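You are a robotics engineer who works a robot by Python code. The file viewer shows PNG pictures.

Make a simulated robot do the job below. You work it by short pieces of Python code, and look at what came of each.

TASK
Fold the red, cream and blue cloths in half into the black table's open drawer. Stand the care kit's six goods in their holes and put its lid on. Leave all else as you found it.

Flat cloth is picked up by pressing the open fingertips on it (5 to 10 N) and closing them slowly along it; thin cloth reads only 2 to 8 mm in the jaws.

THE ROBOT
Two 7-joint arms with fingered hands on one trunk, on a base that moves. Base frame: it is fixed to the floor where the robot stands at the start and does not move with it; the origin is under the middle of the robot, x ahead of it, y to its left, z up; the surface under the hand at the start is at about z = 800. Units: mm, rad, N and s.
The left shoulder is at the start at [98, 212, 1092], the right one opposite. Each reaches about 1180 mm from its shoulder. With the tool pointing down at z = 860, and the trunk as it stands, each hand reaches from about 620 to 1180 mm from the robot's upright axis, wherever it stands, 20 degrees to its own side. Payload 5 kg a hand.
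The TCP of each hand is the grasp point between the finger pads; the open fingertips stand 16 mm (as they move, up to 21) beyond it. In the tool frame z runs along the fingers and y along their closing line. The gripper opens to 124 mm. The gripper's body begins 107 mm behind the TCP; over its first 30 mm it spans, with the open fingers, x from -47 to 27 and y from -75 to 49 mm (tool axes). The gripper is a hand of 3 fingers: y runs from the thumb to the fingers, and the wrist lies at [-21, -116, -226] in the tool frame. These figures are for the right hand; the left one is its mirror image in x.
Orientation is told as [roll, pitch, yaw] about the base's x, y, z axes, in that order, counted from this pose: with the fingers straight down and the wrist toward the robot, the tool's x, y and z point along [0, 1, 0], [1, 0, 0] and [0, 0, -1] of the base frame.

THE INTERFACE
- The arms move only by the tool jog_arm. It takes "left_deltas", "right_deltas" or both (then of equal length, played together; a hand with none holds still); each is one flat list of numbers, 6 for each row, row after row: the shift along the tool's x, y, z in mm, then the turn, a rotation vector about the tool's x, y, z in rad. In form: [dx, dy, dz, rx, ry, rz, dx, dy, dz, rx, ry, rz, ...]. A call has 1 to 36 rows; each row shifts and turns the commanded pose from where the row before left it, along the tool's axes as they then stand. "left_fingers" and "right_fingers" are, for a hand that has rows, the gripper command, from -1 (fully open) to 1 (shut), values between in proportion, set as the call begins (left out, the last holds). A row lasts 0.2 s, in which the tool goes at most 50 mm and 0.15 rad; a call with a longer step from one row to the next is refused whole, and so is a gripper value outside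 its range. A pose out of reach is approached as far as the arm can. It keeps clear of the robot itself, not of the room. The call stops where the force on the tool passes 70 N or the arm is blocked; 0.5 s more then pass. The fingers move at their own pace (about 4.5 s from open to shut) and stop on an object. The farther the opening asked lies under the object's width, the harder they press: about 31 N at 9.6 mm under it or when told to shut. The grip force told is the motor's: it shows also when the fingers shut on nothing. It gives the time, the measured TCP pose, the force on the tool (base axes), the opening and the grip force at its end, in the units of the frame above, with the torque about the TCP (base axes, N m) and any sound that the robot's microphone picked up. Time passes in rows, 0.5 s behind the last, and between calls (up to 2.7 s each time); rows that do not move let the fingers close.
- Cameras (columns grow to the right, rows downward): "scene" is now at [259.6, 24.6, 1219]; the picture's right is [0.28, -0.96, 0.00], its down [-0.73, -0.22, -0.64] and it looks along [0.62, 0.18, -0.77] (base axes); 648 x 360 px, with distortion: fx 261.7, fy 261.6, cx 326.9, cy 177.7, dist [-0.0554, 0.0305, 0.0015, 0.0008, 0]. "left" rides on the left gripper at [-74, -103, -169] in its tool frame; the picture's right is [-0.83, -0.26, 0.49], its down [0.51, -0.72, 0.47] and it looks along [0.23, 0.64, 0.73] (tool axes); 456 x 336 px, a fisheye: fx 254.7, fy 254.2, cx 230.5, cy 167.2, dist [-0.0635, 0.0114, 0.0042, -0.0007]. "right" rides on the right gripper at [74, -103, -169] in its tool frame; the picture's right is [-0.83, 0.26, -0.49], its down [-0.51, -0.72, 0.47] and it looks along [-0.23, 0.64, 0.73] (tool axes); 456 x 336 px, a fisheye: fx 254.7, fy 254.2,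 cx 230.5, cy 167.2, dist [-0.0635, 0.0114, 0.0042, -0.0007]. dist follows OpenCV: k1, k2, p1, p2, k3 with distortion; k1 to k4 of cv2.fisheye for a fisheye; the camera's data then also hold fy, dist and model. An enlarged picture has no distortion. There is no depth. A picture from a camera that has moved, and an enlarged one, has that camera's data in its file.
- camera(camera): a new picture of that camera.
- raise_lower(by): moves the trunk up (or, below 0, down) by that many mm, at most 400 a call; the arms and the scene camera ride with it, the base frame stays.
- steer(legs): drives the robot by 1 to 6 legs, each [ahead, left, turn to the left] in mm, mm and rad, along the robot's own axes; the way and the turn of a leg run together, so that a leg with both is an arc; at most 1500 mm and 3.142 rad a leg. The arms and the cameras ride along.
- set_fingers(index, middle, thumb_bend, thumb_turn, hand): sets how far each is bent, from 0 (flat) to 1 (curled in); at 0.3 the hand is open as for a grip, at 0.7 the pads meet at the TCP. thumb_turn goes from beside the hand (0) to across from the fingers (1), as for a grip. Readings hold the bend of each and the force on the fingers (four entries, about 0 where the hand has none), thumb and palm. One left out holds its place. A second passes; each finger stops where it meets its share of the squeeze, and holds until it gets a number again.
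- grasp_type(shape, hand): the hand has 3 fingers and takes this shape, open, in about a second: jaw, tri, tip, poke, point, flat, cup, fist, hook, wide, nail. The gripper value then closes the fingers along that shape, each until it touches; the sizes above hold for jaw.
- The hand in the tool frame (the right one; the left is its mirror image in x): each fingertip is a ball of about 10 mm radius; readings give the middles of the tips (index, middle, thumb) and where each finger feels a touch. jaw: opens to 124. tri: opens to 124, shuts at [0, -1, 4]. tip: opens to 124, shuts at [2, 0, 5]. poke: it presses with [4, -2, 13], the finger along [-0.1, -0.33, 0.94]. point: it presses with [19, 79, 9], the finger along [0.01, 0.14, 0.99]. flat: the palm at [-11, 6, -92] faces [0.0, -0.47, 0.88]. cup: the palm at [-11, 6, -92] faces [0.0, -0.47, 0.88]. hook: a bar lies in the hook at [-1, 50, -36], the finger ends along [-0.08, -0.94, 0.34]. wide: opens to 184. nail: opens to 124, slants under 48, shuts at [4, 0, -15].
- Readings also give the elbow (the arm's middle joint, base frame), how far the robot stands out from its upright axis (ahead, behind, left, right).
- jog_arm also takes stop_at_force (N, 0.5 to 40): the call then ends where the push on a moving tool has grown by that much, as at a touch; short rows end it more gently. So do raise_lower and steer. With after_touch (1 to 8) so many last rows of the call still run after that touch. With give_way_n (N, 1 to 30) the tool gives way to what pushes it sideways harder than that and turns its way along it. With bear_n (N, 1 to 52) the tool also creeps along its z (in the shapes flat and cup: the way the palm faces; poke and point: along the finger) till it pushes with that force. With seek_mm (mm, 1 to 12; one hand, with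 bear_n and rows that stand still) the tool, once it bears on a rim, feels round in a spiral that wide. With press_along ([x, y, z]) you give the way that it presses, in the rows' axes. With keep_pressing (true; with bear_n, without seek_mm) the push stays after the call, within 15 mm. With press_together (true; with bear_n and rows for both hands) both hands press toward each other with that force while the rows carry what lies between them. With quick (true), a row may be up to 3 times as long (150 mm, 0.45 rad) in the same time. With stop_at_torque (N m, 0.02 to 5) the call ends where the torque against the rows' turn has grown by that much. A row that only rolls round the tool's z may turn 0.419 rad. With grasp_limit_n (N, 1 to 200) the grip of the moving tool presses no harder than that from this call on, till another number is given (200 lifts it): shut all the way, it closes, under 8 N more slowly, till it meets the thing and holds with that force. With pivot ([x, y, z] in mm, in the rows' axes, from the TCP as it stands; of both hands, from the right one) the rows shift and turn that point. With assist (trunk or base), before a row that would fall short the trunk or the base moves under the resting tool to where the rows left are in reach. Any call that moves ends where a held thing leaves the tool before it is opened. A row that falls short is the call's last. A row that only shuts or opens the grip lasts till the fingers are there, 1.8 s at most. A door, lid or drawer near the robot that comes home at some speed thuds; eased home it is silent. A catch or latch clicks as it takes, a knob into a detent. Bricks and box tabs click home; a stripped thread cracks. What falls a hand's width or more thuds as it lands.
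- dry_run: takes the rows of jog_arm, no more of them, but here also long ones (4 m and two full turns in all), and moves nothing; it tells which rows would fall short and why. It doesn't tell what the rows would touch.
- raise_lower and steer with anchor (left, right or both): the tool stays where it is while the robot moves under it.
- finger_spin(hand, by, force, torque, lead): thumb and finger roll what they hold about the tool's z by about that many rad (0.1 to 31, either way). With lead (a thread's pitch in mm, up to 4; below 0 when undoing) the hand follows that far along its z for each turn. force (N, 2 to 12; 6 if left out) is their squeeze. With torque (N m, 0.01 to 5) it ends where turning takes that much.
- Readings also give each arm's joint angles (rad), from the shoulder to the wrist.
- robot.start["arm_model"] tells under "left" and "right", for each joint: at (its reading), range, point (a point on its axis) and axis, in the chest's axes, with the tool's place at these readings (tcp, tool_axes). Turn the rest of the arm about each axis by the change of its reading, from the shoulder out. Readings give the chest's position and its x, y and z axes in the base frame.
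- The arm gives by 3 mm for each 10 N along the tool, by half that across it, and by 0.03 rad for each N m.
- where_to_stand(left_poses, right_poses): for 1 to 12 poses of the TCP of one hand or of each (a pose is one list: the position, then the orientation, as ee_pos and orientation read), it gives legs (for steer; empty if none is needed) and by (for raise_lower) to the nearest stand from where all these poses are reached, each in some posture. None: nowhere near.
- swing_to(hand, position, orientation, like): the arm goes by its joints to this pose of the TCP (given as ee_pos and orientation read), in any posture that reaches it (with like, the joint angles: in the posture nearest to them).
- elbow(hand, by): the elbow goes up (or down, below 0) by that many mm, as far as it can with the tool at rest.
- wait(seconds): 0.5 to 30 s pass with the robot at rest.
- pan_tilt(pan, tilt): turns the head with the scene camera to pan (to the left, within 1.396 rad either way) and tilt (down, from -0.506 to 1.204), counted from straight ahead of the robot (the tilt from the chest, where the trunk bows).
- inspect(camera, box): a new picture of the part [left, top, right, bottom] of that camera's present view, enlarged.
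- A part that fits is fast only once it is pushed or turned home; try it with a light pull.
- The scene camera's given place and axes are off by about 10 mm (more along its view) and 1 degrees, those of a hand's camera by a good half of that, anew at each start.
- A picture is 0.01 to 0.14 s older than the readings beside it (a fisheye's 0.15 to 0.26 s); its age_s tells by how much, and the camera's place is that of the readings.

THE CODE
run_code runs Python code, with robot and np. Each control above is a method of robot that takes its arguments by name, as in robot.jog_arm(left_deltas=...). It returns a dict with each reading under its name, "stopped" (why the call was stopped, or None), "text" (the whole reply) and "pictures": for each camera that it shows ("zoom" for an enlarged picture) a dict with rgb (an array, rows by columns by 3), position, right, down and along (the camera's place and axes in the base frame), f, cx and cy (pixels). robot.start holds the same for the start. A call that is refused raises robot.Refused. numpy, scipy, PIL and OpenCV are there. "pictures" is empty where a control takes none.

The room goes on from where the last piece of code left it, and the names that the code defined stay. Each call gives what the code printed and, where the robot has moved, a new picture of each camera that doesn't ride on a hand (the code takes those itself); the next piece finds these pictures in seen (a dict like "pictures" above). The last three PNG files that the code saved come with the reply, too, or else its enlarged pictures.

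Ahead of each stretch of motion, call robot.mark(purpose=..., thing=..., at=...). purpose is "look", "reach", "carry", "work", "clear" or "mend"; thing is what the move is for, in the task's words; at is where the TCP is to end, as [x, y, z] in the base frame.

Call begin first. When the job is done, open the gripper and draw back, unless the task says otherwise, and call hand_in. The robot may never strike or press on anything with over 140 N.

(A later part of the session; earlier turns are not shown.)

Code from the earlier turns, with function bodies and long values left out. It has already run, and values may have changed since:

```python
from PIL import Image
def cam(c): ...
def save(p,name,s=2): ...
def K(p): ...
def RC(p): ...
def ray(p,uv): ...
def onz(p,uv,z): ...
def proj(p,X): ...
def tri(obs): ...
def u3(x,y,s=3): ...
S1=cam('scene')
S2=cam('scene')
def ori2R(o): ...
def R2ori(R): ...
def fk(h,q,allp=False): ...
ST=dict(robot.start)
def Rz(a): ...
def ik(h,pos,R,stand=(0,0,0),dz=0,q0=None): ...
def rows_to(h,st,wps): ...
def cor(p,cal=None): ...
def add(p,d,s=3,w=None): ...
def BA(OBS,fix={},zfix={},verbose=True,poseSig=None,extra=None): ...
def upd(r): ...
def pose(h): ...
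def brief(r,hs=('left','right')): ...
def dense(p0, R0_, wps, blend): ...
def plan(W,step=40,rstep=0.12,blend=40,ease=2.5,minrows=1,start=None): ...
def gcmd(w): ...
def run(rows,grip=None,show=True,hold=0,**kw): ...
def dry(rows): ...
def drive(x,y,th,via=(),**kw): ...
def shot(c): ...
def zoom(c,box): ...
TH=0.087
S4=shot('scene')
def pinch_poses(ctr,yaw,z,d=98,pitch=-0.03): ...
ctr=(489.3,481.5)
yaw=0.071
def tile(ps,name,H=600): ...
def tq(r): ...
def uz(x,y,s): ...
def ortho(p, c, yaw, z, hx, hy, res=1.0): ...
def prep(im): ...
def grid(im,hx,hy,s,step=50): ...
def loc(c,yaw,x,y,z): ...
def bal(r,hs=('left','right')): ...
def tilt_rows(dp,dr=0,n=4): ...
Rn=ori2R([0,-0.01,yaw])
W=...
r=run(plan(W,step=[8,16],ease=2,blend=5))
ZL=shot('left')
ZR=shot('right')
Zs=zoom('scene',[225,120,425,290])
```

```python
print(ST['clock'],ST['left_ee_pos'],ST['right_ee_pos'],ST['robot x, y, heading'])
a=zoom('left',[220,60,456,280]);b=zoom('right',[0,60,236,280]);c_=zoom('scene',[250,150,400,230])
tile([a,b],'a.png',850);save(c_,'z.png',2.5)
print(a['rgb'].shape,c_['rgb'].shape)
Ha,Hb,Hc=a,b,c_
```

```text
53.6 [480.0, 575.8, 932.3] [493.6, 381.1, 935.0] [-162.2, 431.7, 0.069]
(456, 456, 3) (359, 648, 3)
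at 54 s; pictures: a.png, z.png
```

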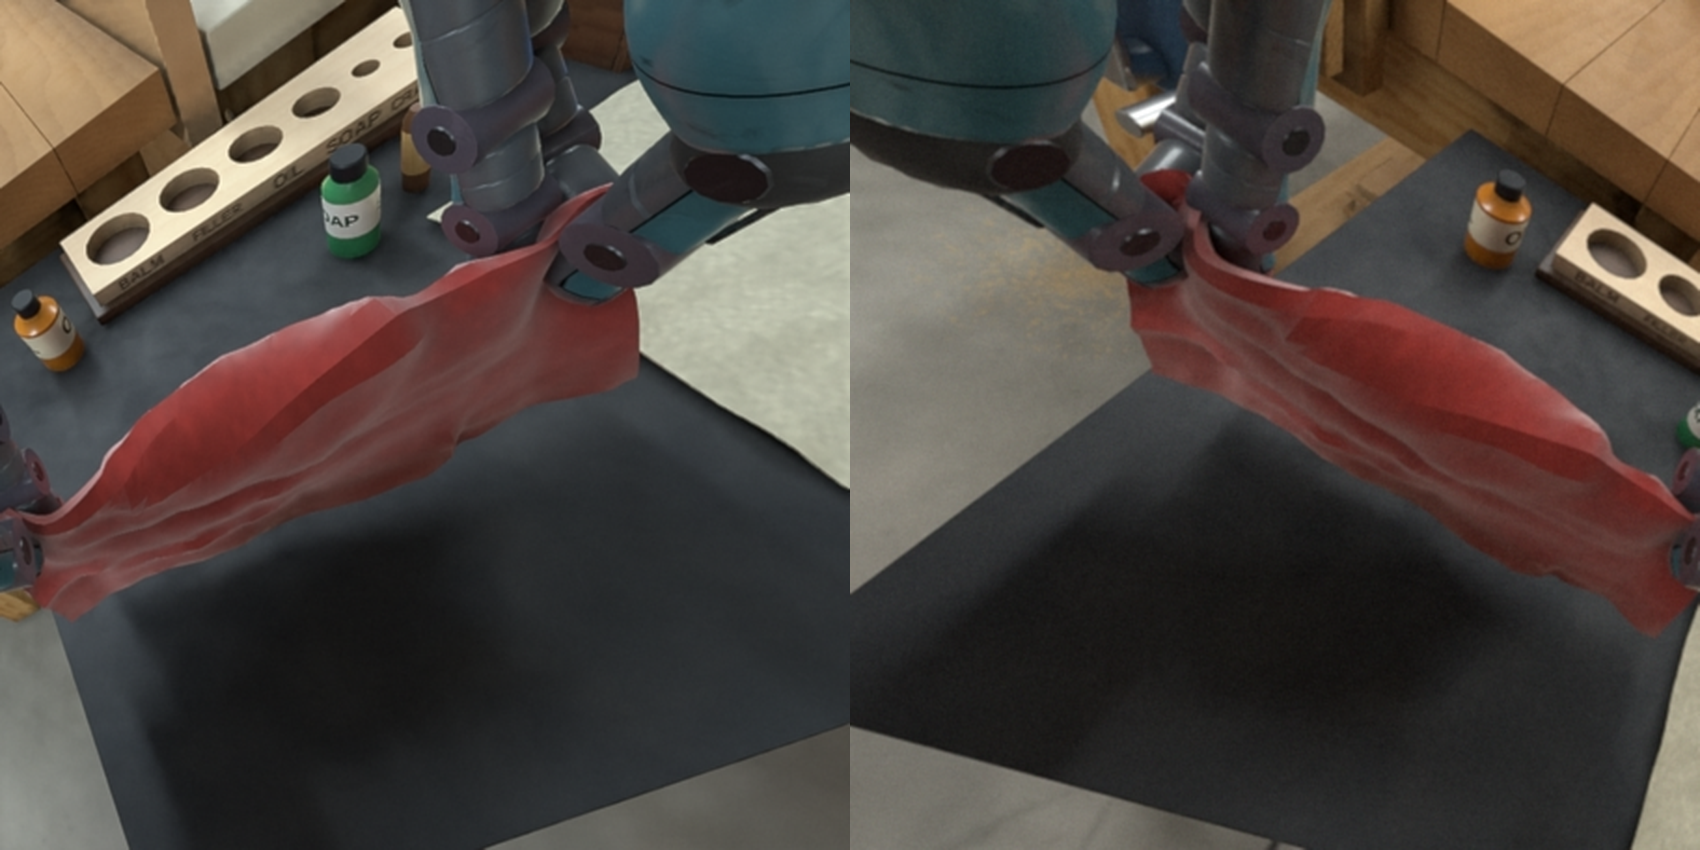

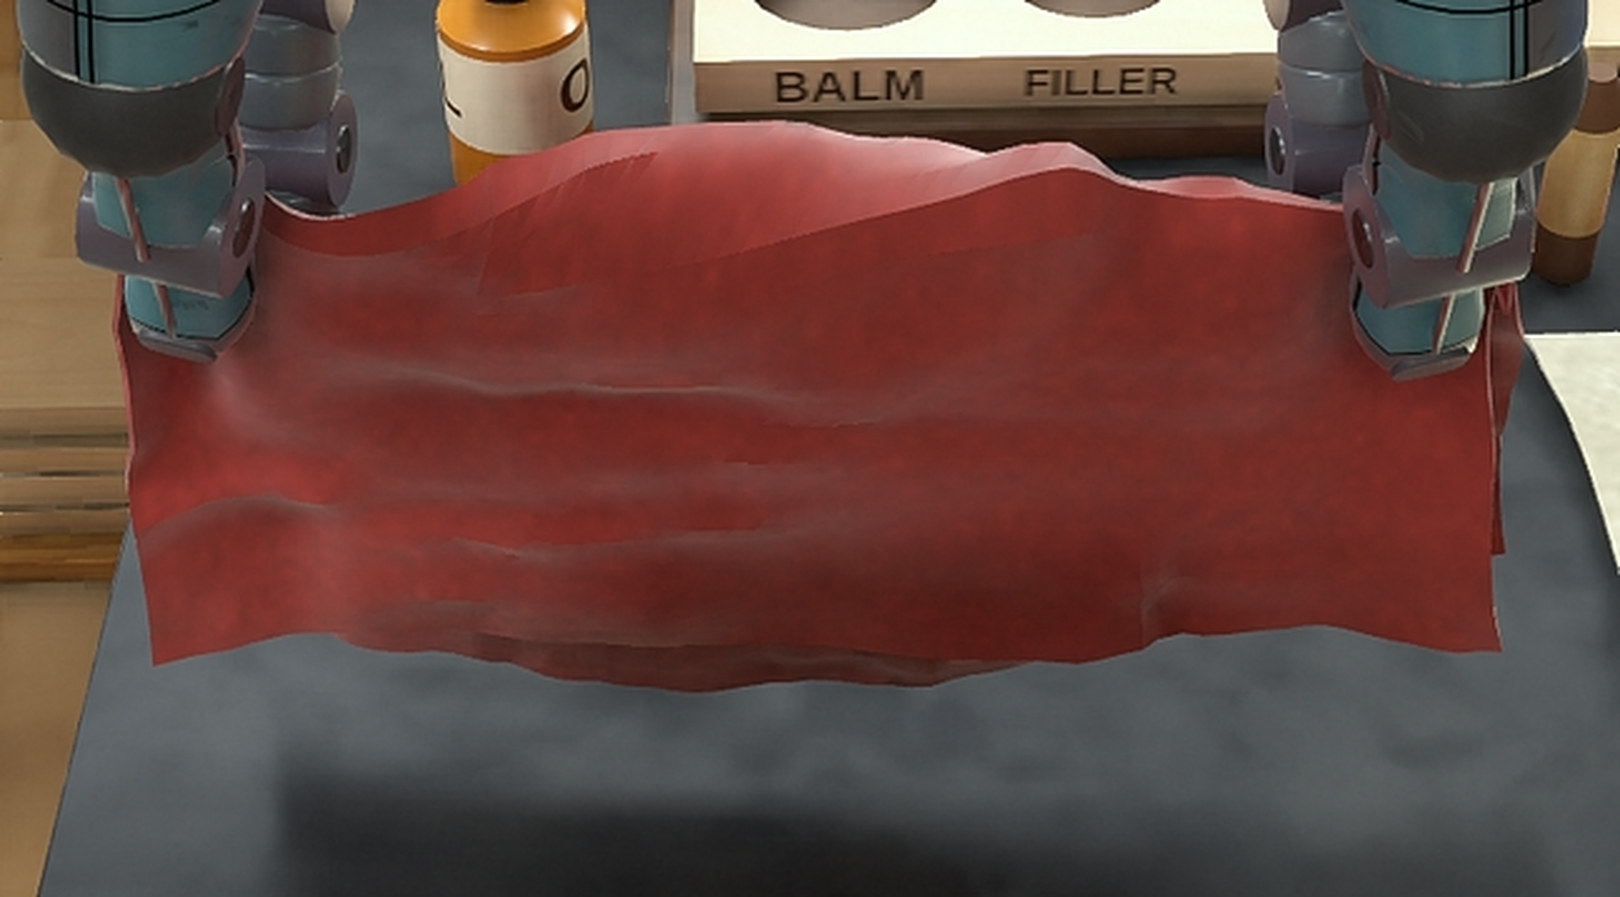

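```python
sA=850/456
def tl(X): # to the red cloth frame
    d=np.array(X)-[ctr[0],ctr[1],0]; return Rz(-yaw)@d
for nm,ob in {'near-left':[(cor(Hc),uz(154,665,2.5)),(cor(Ha),uz(74,621,sA)),(cor(Hb),uz(1153-850,374,sA))],
              'near-right':[(cor(Hc),uz(1502,651,2.5)),(cor(Ha),uz(639,376,sA)),(cor(Hb),uz(1652-850,638,sA))]}.items():
    X,res=tri(ob); print(nm,tl(X),res)
d=ray(cor(Hc),uz(1505,553,2.5))[0];o=cor(Hc)['position']
print('far-right along ray',[tl(o+d*t).round(0) for t in (500,520,540,560)])
# drawer corners in the table frame
def tf(X): return Rz(-TH)@(np.array(X)-[0,0,0])
for nm,p,uv,z in [('far wall inner top',S4,(1625,523),761),('far wall inner top',S4,(1262,547),761),('near wall inner top',S4,(1458,916),761),('near wall inner top',S4,(1940,873),761),('near wall outer top',S4,(1464,927),761),('dNt',S1,(1320,372),761),('dFt',S1,(1056,238),761),('tabNR',S4,(1508,1015),796),('tabFR',S1,(703,329),796)]:
    print(nm,tf(onz(cor(p),u3(*uv),z)))
for z in (660,670,680,690):
    print(z,tf(onz(cor(S4),u3(1590,592),z)),tf(onz(cor(S4),u3(1300,612),z)),tf(onz(cor(S4),u3(1865,868),z)),tf(onz(cor(S1),u3(1053,310),z)),tf(onz(cor(S2),u3(452,338),z)))
```

```text
near-left [-10.29 121.54 840.29] [0.4 1.1 0.9]
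near-right [ -27.98 -121.47  860.82] [0.4 0.9 0.8]
far-right along ray [array([ -24., -120.,  881.]), array([ -10., -124.,  867.]), array([   4., -129.,  853.]), array([  17., -134.,  840.])]
far wall inner top [ 795.69 -682.4   761.  ]
far wall inner top [ 792.48 -321.01  761.  ]
near wall inner top [ 459.57 -316.34  761.  ]
near wall inner top [ 462.9  -616.92  761.  ]
near wall outer top [ 453.24 -316.33  761.  ]
dNt [ 463.43 -692.84  761.  ]
dFt [ 794.39 -687.5   761.  ]
tabNR [ 397.78 -291.7   796.  ]
tabFR [ 853.94 -291.01  796.  ]
660 [ 804.16 -706.13  660.  ] [ 804.21 -388.66  660.  ] [ 509.02 -700.19  660.  ] [ 800.36 -698.19  660.  ] [ 810.73 -697.89  660.  ]
670 [ 794.78 -693.9   670.  ] [ 794.83 -382.11  670.  ] [ 504.91 -688.07  670.  ] [ 790.12 -686.72  670.  ] [ 799.06 -686.73  670.  ]
680 [ 785.4  -681.68  680.  ] [ 785.45 -375.57  680.  ] [ 500.81 -675.95  680.  ] [ 779.88 -675.26  680.  ] [ 787.38 -675.56  680.  ]
690 [ 776.02 -669.46  690.  ] [ 776.06 -369.02  690.  ] [ 496.71 -663.84  690.  ] [ 769.65 -663.79  690.  ] [ 775.71 -664.4   690.  ]
at 54 s; pictures: none, as the robot has not moved
```

```python
def TB(x,y,z): return Rz(TH)@np.array([x,y,z],float)
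for sx,sy in ((-40,-300),(-70,-300),(-40,-350)):
    s=TB(sx,sy,0); stand=(s[0],s[1],TH)
    for (x,z) in ((575,935),(575,770),(720,695),(760,800)):
        o=[]
        for h,y in (('left',-352),('right',-547)):
            q,e,mg,el=ik(h,TB(x,y,z),ori2R([0,0,TH]),stand=stand,q0=np.array(ST[h+'_joint angles'])); o.append(f"{h} e{e:.0f} m{mg:.2f} el{tf(el).round(0)}")
        print((sx,sy),(x,z),o)
for v in [(1714,748),(1775,783),(1611,962),(1636,985)]: print(tf(onz(cor(S1),u3(*v),0)))
```

```text
(-40, -300) (575, 935) ['left e0 m0.29 el[ 483.  111. 1192.]', 'right e0 m0.14 el[ 249. -952. 1089.]']
(-40, -300) (575, 770) ['left e0 m0.30 el[ 497.  104. 1073.]', 'right e0 m0.15 el[ 236. -951. 1015.]']
(-40, -300) (720, 695) ['left e0 m0.62 el[484.  93. 966.]', 'right e0 m0.56 el[ 308. -897.  952.]']
(-40, -300) (760, 800) ['left e0 m0.61 el[ 502.   88. 1046.]', 'right e0 m0.61 el[ 341. -891. 1011.]']
(-70, -300) (575, 935) ['left e0 m0.36 el[ 455.  112. 1182.]', 'right e0 m0.21 el[ 236. -944. 1088.]']
(-70, -300) (575, 770) ['left e0 m0.37 el[ 465.  107. 1064.]', 'right e0 m0.22 el[ 223. -943. 1012.]']
(-70, -300) (720, 695) ['left e0 m0.65 el[456.  85. 960.]', 'right e0 m0.64 el[ 295. -884.  949.]']
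(-70, -300) (760, 800) ['left e0 m0.64 el[ 475.   79. 1038.]', 'right e0 m0.69 el[ 327. -877. 1007.]']
(-40, -350) (575, 935) ['left e0 m0.23 el[ 458.  112. 1177.]', 'right e0 m0.13 el[ 298. -977. 1102.]']
(-40, -350) (575, 770) ['left e0 m0.24 el[ 468.  108. 1059.]', 'right e0 m0.14 el[ 287. -976. 1013.]']
(-40, -350) (720, 695) ['left e0 m0.64 el[461.  87. 960.]', 'right e0 m0.55 el[ 340. -923.  950.]']
(-40, -350) (760, 800) ['left e0 m0.63 el[ 481.   81. 1039.]', 'right e0 m0.60 el[ 371. -917. 1014.]']
[ -155.77 -1357.43     0.  ]
[ -239.04 -1361.05     0.  ]
[-160.47 -890.46    0.  ]
[-193.53 -885.69    0.  ]
at 54 s; pictures: none, as the robot has not moved
```

```python
robot.mark(purpose="carry",thing="red cloth",at=[float(x) for x in TB(581,-233,933)])
s=TB(-70,-330,0)
r=drive(s[0],s[1],TH); brief(r)
print(tf(r['left_ee_pos']),tf(r['right_ee_pos']))
S7=shot('scene');L7=shot('left');R7=shot('right');save(S7,'s.png',3);tile([L7,R7],'a.png',700)
```

```text
t 61.4 stopped None base [-36.5, -361.8, 0.095]
  left [599.8, -197.8, 932.4] [0.0, -0.007, 0.101] F [0.0, -1.4, 0.0] w 0.7 g 31.1 ff [0.1, 0.0, 0.1, 0.0, 0.1, 0.0] tips [[-9.9, 5.7, 6.2], [15.2, 14.0, 1.9], [3.6, -7.0, 1.9]]
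  right [618.5, -392.1, 935.0] [-0.002, -0.011, 0.087] F [-0.2, 1.5, -0.3] w 0.0 g 31.2 ff [0.0, 0.0, 0.0, 0.1, 0.0, 0.0] tips [[9.1, 2.2, 4.6], [-14.5, 5.7, 1.9], [-2.0, -13.3, 2.4]]
[ 580.34 -249.17  932.4 ] [ 582.09 -444.36  935.  ]
at 62 s; pictures: scene, s.png, a.png
```

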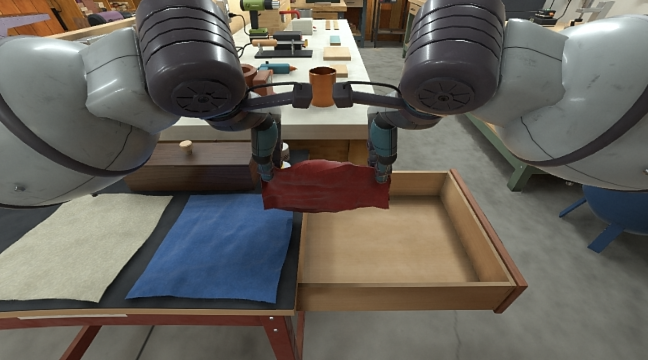

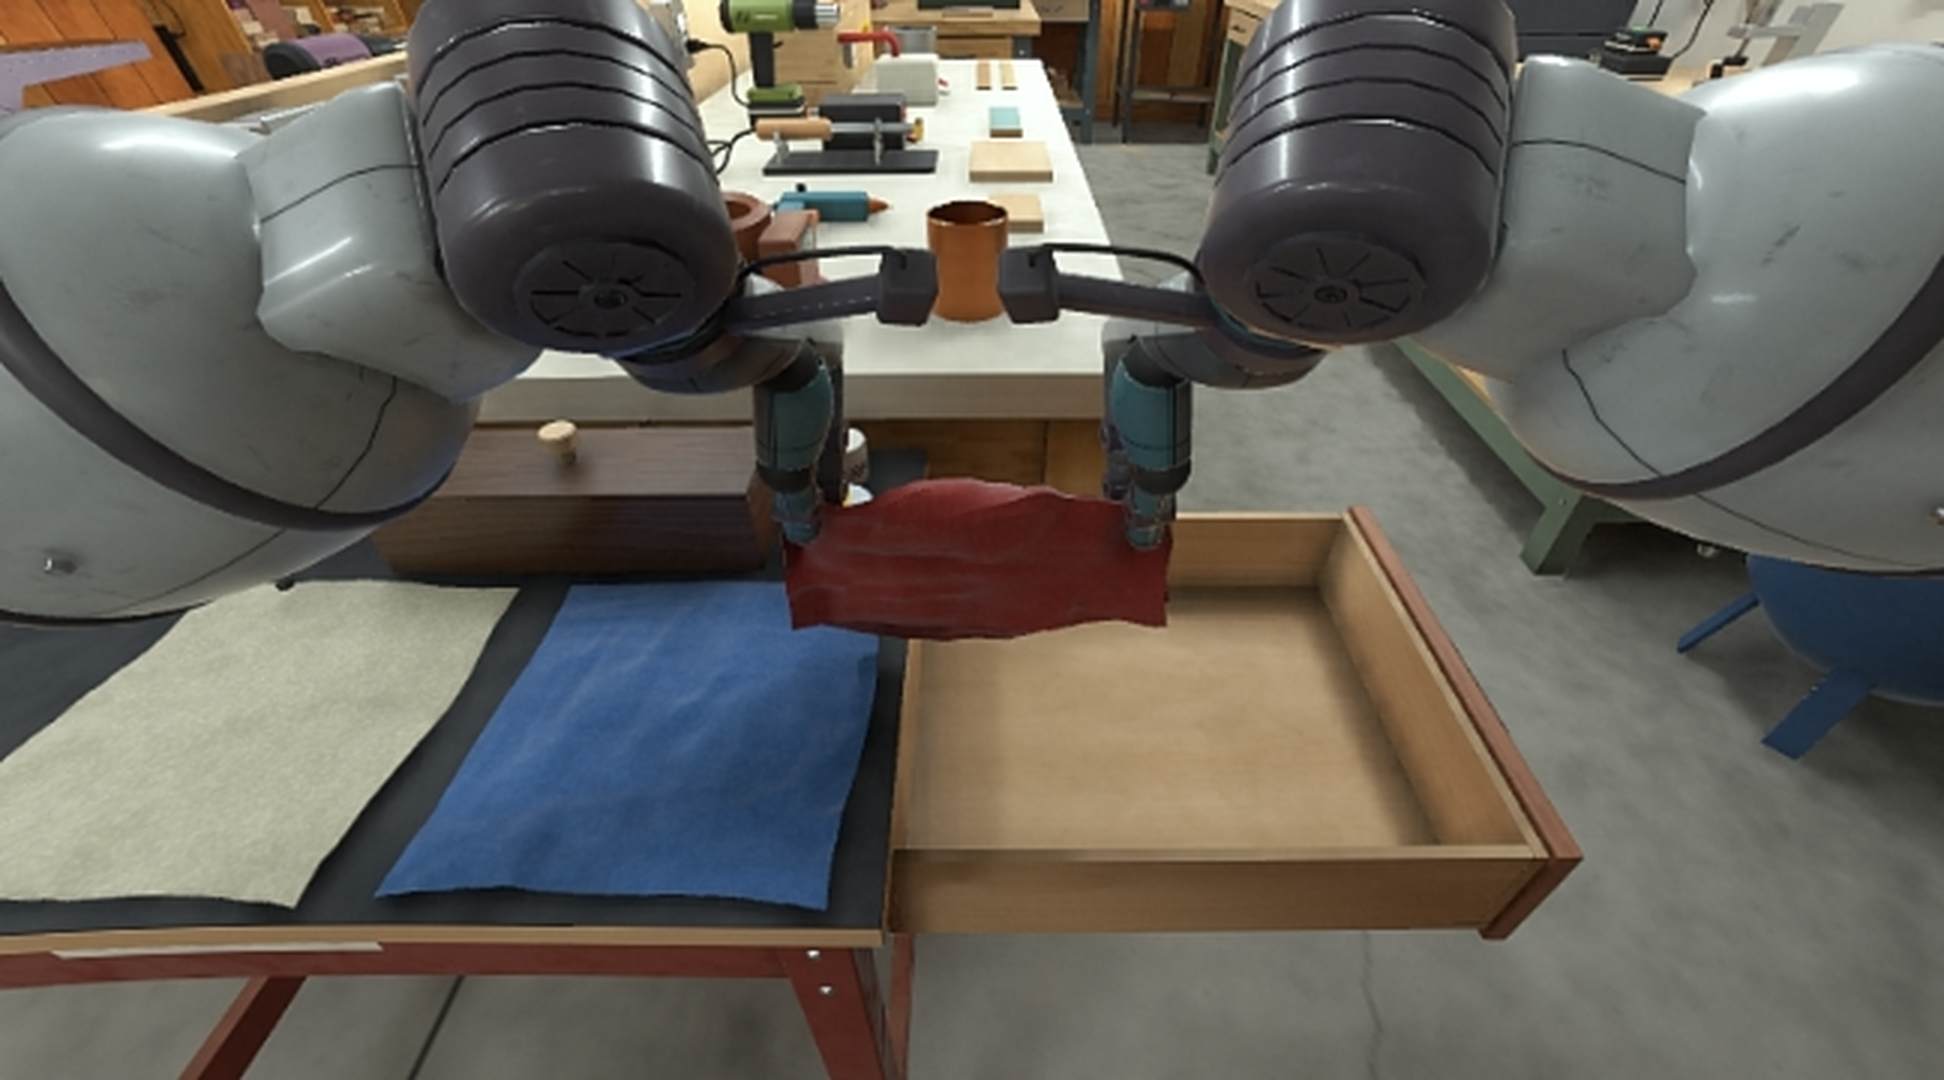

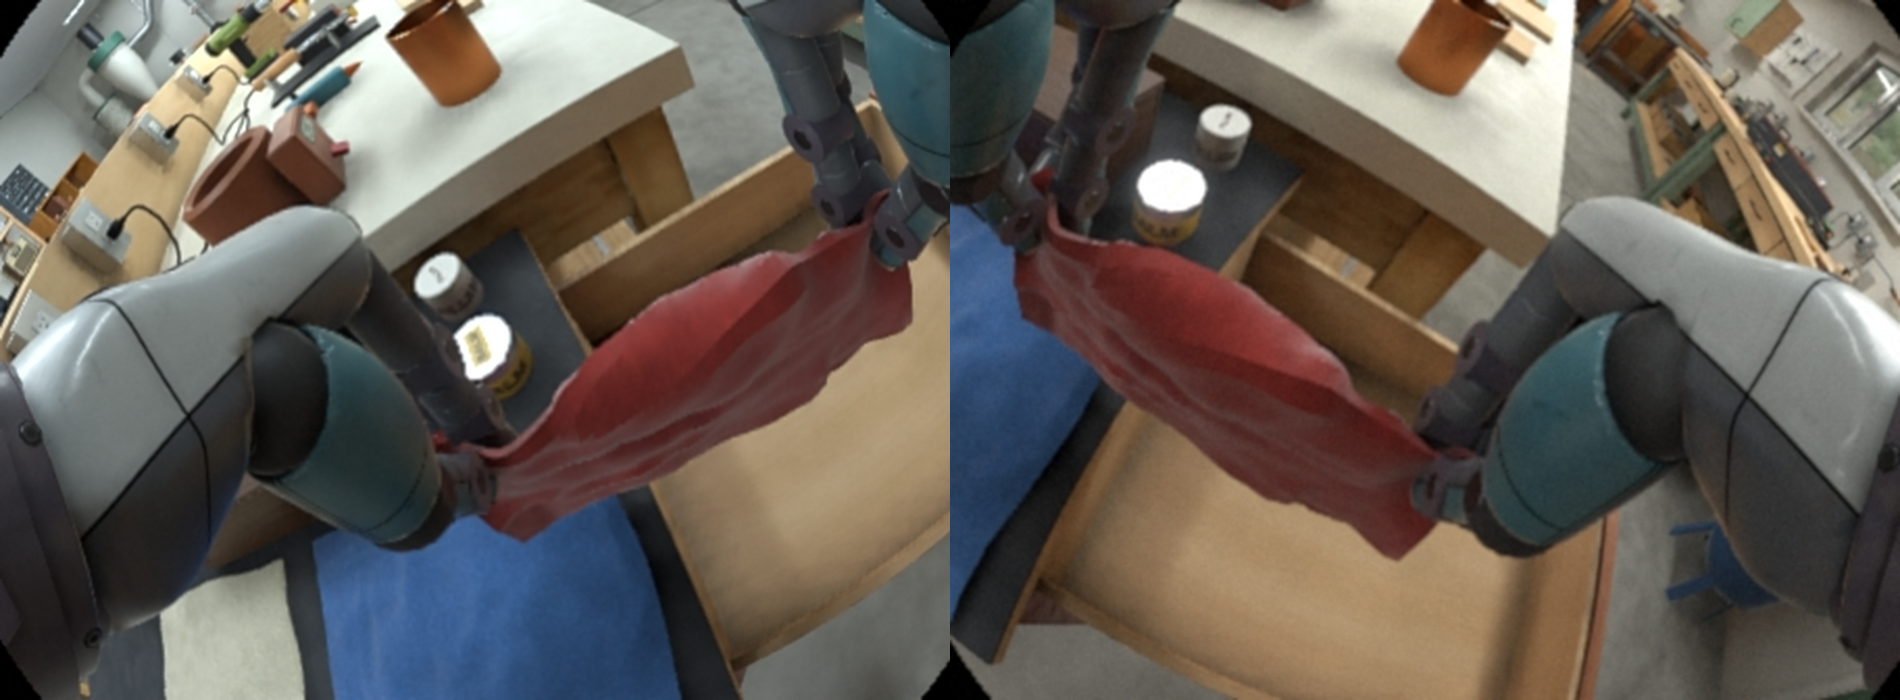

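```python
print('dFt',[tf(x) if i==0 else x for i,x in enumerate(tri([(cor(S7),u3(1341,518)),(cor(S1),u3(1056,238)),(cor(S4),u3(1625,523))]))])
print('dFb',[tf(x) if i==0 else x for i,x in enumerate(tri([(cor(S7),u3(1316,587)),(cor(S1),u3(1053,310)),(cor(S4),u3(1590,592))]))])
for nm,uv,z in [('near inner top L',(905,849),763),('near inner top R',(1528,846),763),('far inner top R',(1341,518),763),('far floor R',(1316,587),670),('far floor',(1180,588),670),('back wall floor',(913,780),670),('tabNR',(881,927),796)]:
    print(nm,tf(onz(cor(S7),u3(*uv),z)))
def pair(x,yc,zl,zr,pitch=0.0,d=97):
    R=ori2R([0,pitch,TH]); return {'left':(TB(x,yc+d,zl),R),'right':(TB(x,yc-d,zr),R)}
def seq(*ps): return {h:[p[h] for p in ps] for h in ('left','right')}
YC=-465
rows=plan(seq(pair(572,YC,915,914,-0.01),pair(553,YC,780,772,-0.01),pair(568,YC,760,750,0),pair(590,YC,755,745,0)),step=[26,26,10,10],blend=[35,8,6],ease=2.5); dry(rows)
```

```text
dFt [array([ 800.33, -691.  ,  756.7 ]), array([0.4, 2.2, 1.9])]
dFb [array([ 787.48, -683.64,  676.22]), array([1.5, 3. , 1.7])]
near inner top L [ 460.78 -299.56  763.  ]
near inner top R [ 461.66 -689.24  763.  ]
far inner top R [ 792.8  -686.18  763.  ]
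far floor R [ 796.24 -688.34  670.  ]
far floor [ 794.68 -547.61  670.  ]
back wall floor [ 570.42 -291.25  670.  ]
tabNR [ 398.29 -293.77  796.  ]
18 rows: every row is in reach
at 62 s; pictures: scene
```

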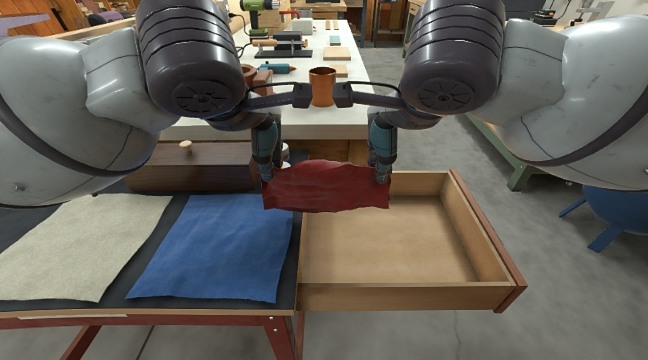

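```python
robot.mark(purpose="carry",thing="red cloth",at=[float(x) for x in TB(680,YC+97,697)])
r=run(rows)
def look3(box=[290,170,500,330]):
    global ZL,ZR,Zs
    ZL=zoom('left',[190,50,456,320]);ZR=zoom('right',[0,50,266,320]);Zs=zoom('scene',box);tile([ZL,ZR],'a.png',800); save(Zs,'z.png',2)
look3()
```

```text
t 65.8 stopped None base [-36.5, -361.6, 0.095]
  left [620.3, -315.2, 754.7] [0.002, -0.002, 0.086] F [-0.1, -1.2, -0.1] w 0.7 g 31.1 ff [0.1, 0.1, 0.0, 0.1, 0.0, 0.0] tips [[-9.9, 5.7, 6.2], [15.2, 14.0, 1.9], [3.6, -7.0, 1.9]]
  right [636.8, -508.1, 745.1] [-0.002, 0.0, 0.091] F [-0.1, 1.1, -0.2] w 0.0 g 31.1 ff [0.0, 0.0, 0.0, 0.1, 0.1, 0.1] tips [[9.1, 2.2, 4.6], [-14.5, 5.7, 1.9], [-2.0, -13.3, 2.4]]
  > left joints allow a turn about the tool's z of: [4.363, -1.396]
  > right joints allow a turn about the tool's z of: [1.745, -4.189]
at 66 s; pictures: scene, a.png, z.png
```

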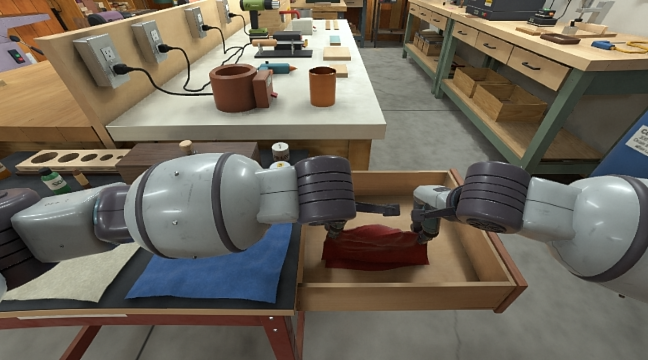

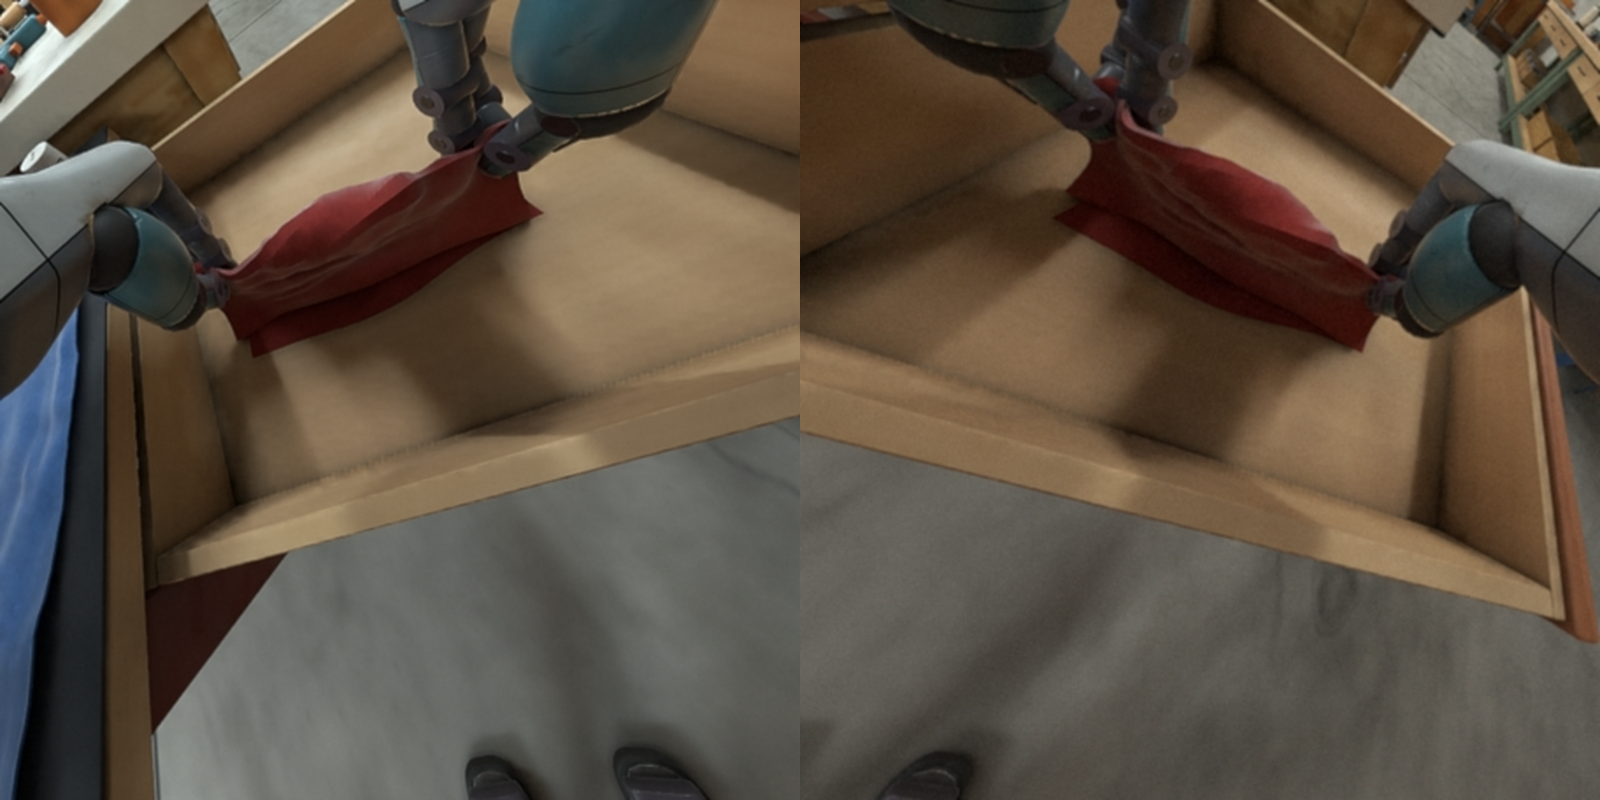

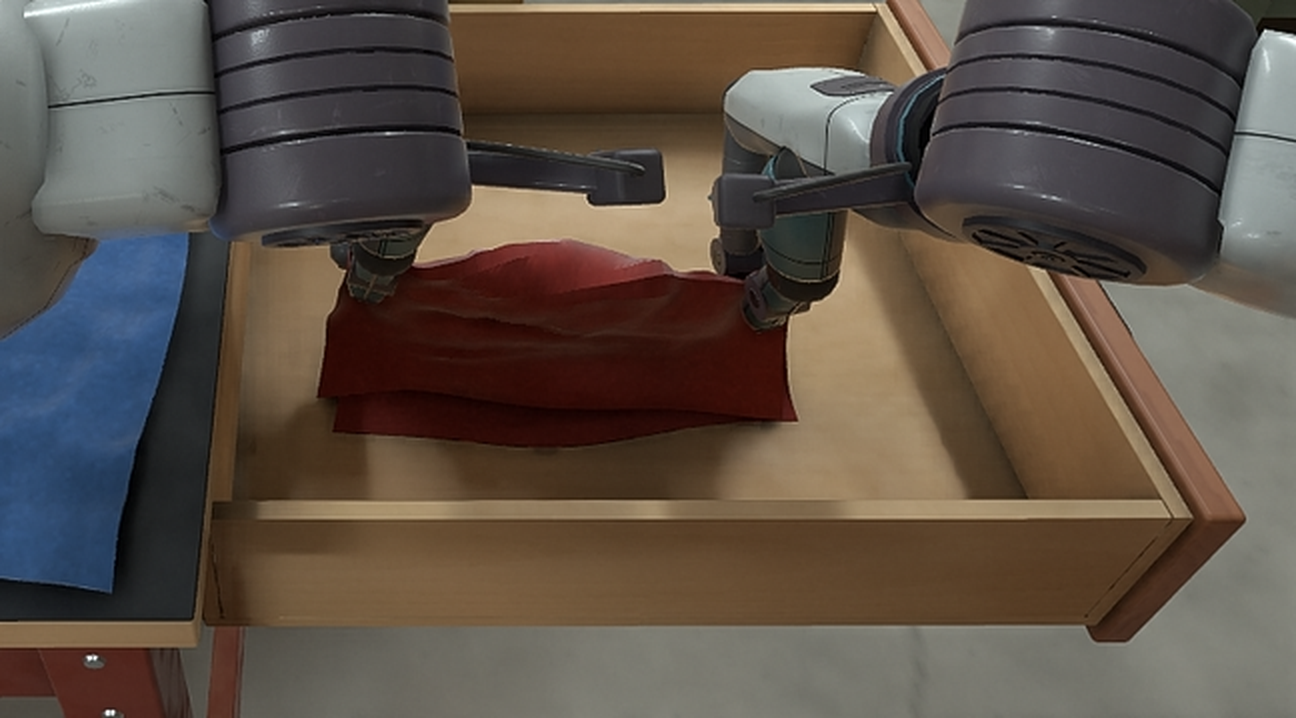

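```python
rows=plan(seq(pair(635,YC,727,724,0.08),pair(678,YC,698,701,0.22)),step=12,blend=15,ease=2); dry(rows)
r=run(rows)
look3()
```

```text
11 rows: every row is in reach
t 68.5 stopped None base [-36.5, -361.6, 0.095]
  left [706.6, -307.4, 697.9] [-0.002, 0.223, 0.087] F [0.0, -1.8, -0.2] w 0.7 g 30.8 ff [0.1, 0.0, 0.1, 0.0, 0.0, 0.1] tips [[-9.9, 5.7, 6.2], [15.2, 14.0, 1.9], [3.6, -7.0, 1.9]]
  right [724.6, -500.6, 700.6] [0.0, 0.222, 0.082] F [-0.2, 1.5, -0.3] w 0.0 g 30.8 ff [0.0, 0.0, 0.0, 0.0, 0.0, 0.0] tips [[9.1, 2.2, 4.6], [-16.3, 5.6, 1.6], [-2.0, -13.3, 2.4]]
  > left joints allow a turn about the tool's z of: [3.84, -2.094]
  > right joints allow a turn about the tool's z of: [2.443, -3.665]
at 68 s; pictures: scene, a.png, z.png
```

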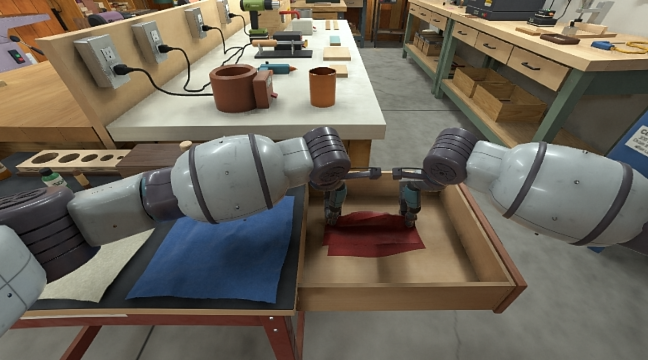

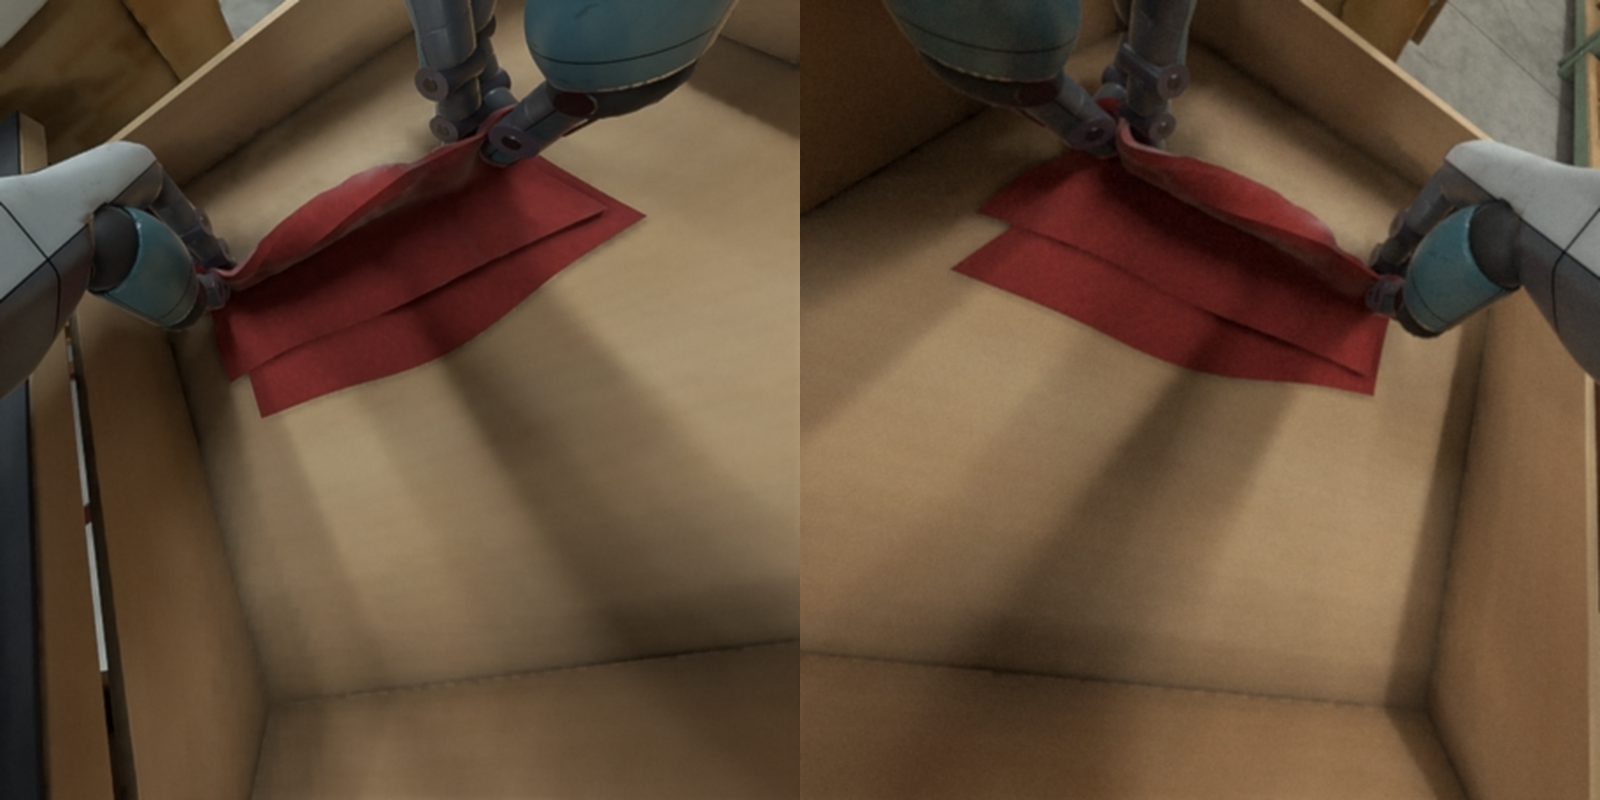

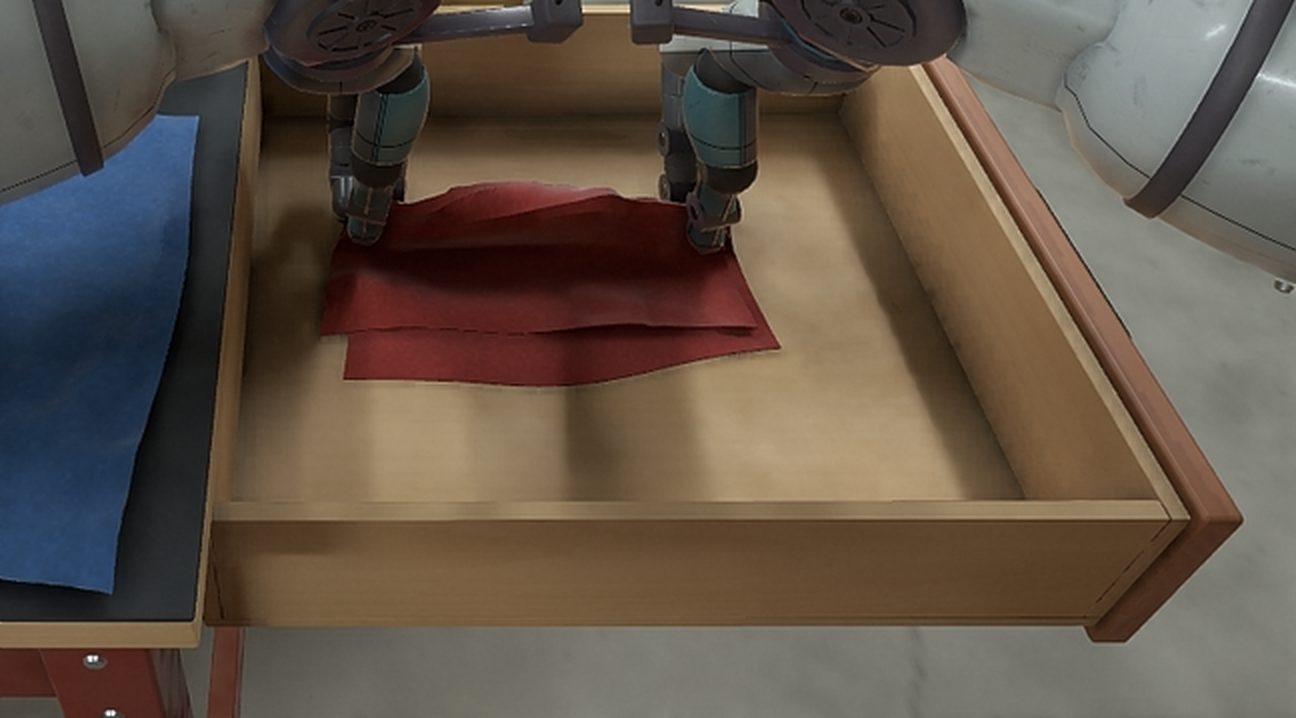

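```python
sA=800/456
for nm,ob in {'top L':[(Zs,uz(321,335,2)),(ZL,uz(230,381,sA)),(ZR,uz(978-800,211,sA))],'bot L':[(Zs,uz(343,379,2)),(ZL,uz(262,418,sA)),(ZR,uz(951-800,269,sA))],
 'top R':[(Zs,uz(757,327,2)),(ZL,uz(606,209,sA)),(ZR,uz(1361-800,375,sA))],'bot R':[(Zs,uz(781,348,2)),(ZL,uz(647,216,sA)),(ZR,uz(1373-800,395,sA))]}.items():
    X,res=tri([(cor(p),u) for p,u in ob]); print(nm,tf(X),res)
DC=TB(627,-490,0)[:2]
Image.fromarray(np.hstack([grid(ortho(p,DC,TH,675,170,200),170,200,1.6) for p in (ZR,Zs,ZL)])).save('h.png')
tile([zoom('left',[326,60,456,190]),zoom('right',[0,60,130,190])],'b.png',800)
```

```text
top L [ 610.43 -334.16  672.14] [0.3 1.5 1.8]
bot L [ 581.72 -347.23  671.28] [0.4 1.9 1.7]
top R [ 612.88 -580.75  676.89] [1.3 1.6 2.8]
bot R [ 603.   -594.88  671.38] [0.7 1.8 1.9]
at 68 s; pictures: h.png, b.png
```

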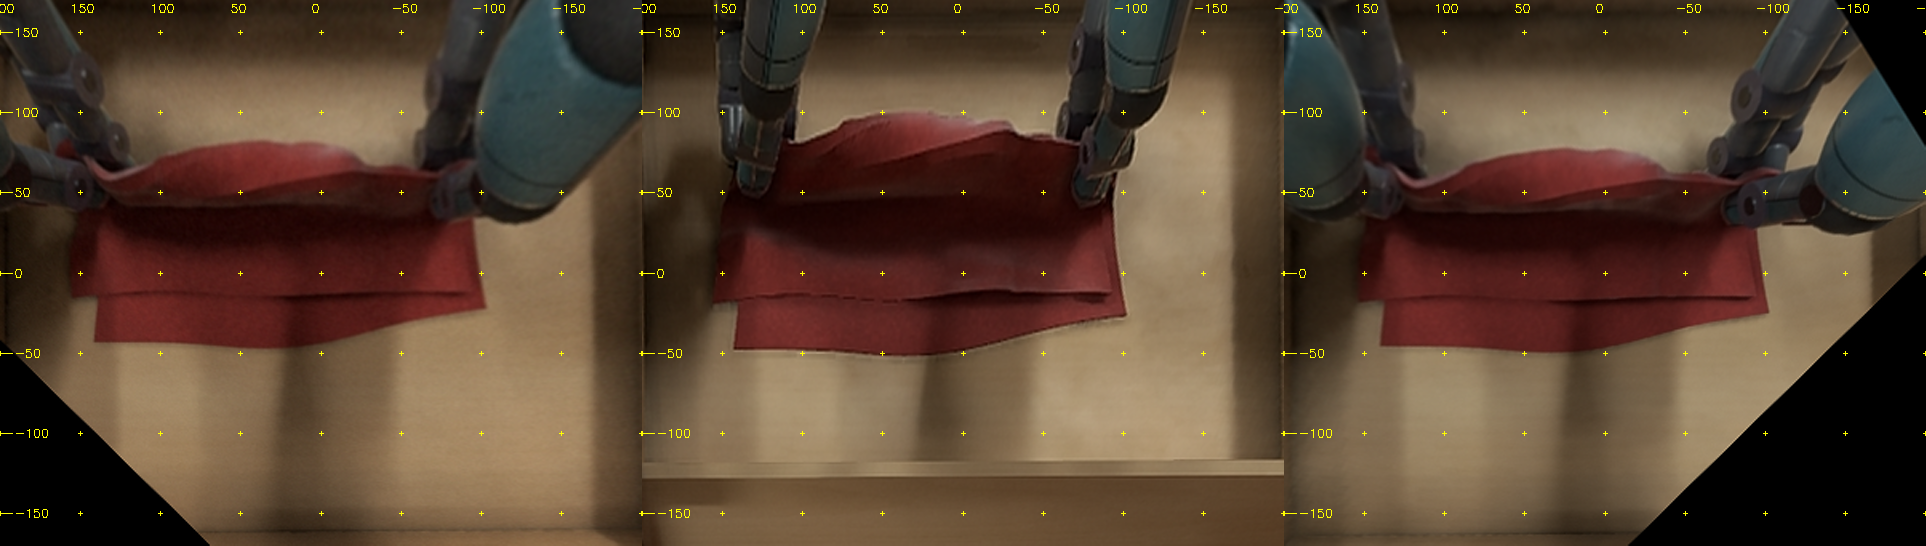

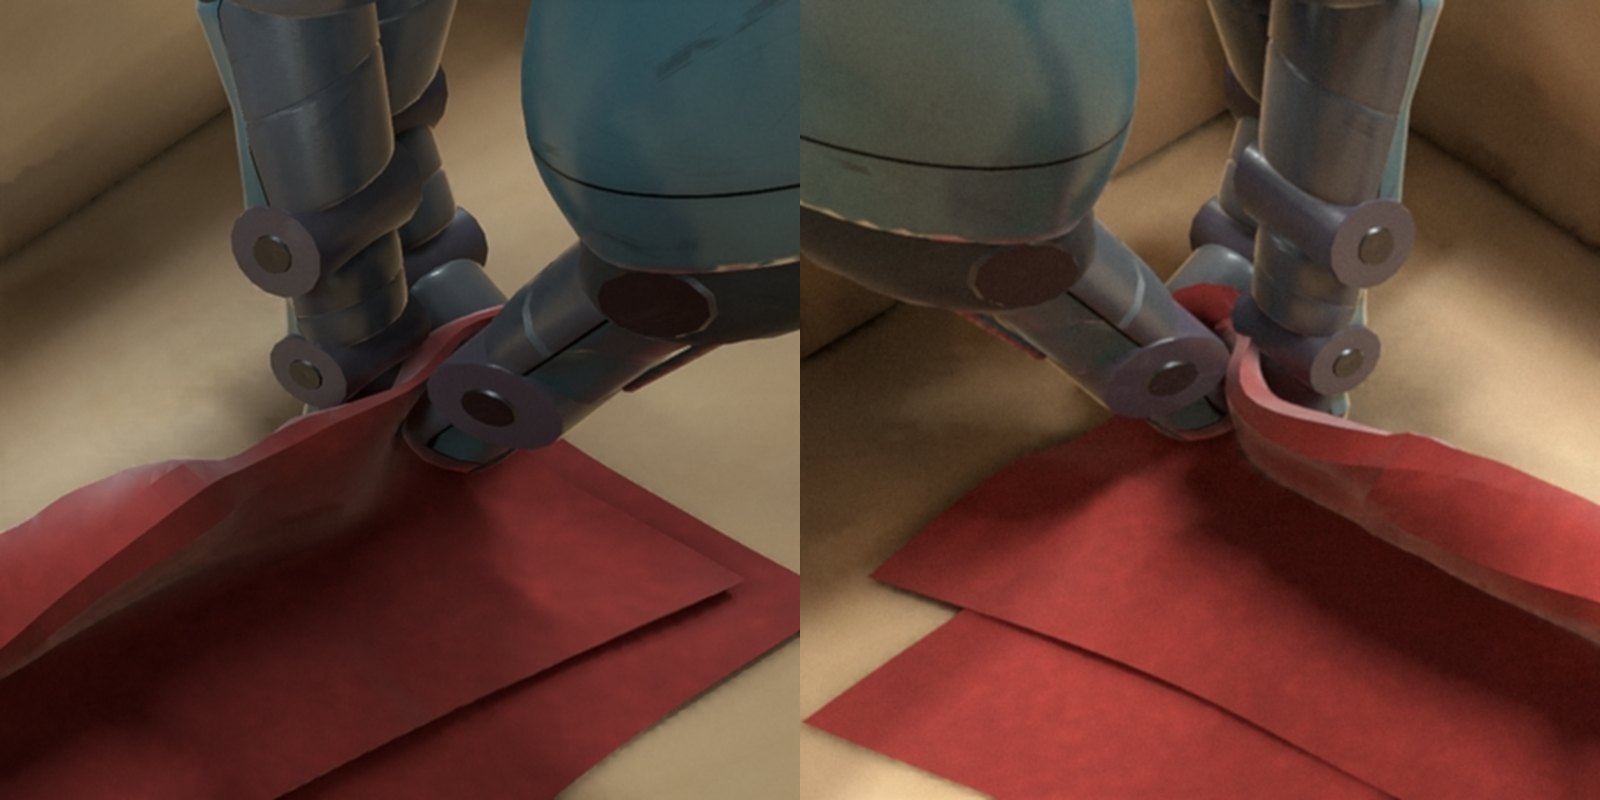

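```python
robot.mark(purpose="work",thing="red cloth",at=[float(x) for x in TB(722,YC+97,699)])
rows=plan(seq(pair(722,YC,699,702,0.2)),step=6,ease=1.5)
r=run(rows,grip={'left':gcmd(40),'right':gcmd(40)})
look3()
Image.fromarray(np.hstack([grid(ortho(p,DC,TH,675,170,200),170,200,1.6) for p in (ZR,Zs,ZL)])).save('h.png')
```

```text
t 70.7 stopped None base [-36.7, -361.7, 0.095]
  left [747.1, -305.2, 698.2] [0.0, 0.195, 0.089] F [-12.1, -1.9, -2.1] w 38.9 g 0.1 ff [0.0, 12.3, 0.1, 0.0, 0.0, 0.0] tips [[-8.0, 29.6, 4.7], [15.5, 24.7, 4.2], [0.0, -31.8, 2.8]]
  right [764.4, -497.5, 701.3] [0.0, 0.197, 0.089] F [-7.9, -0.6, -2.0] w 38.1 g 0.0 ff [0.1, 7.8, 0.0, 0.1, 0.0, 0.0] tips [[8.1, 29.8, 4.2], [-15.2, 26.7, 4.1], [0.6, -31.4, 3.7]]
  > left joints allow a turn about the tool's z of: [3.491, -2.269]
  > right joints allow a turn about the tool's z of: [2.269, -3.491]
at 71 s; pictures: scene, a.png, z.png, h.png
```

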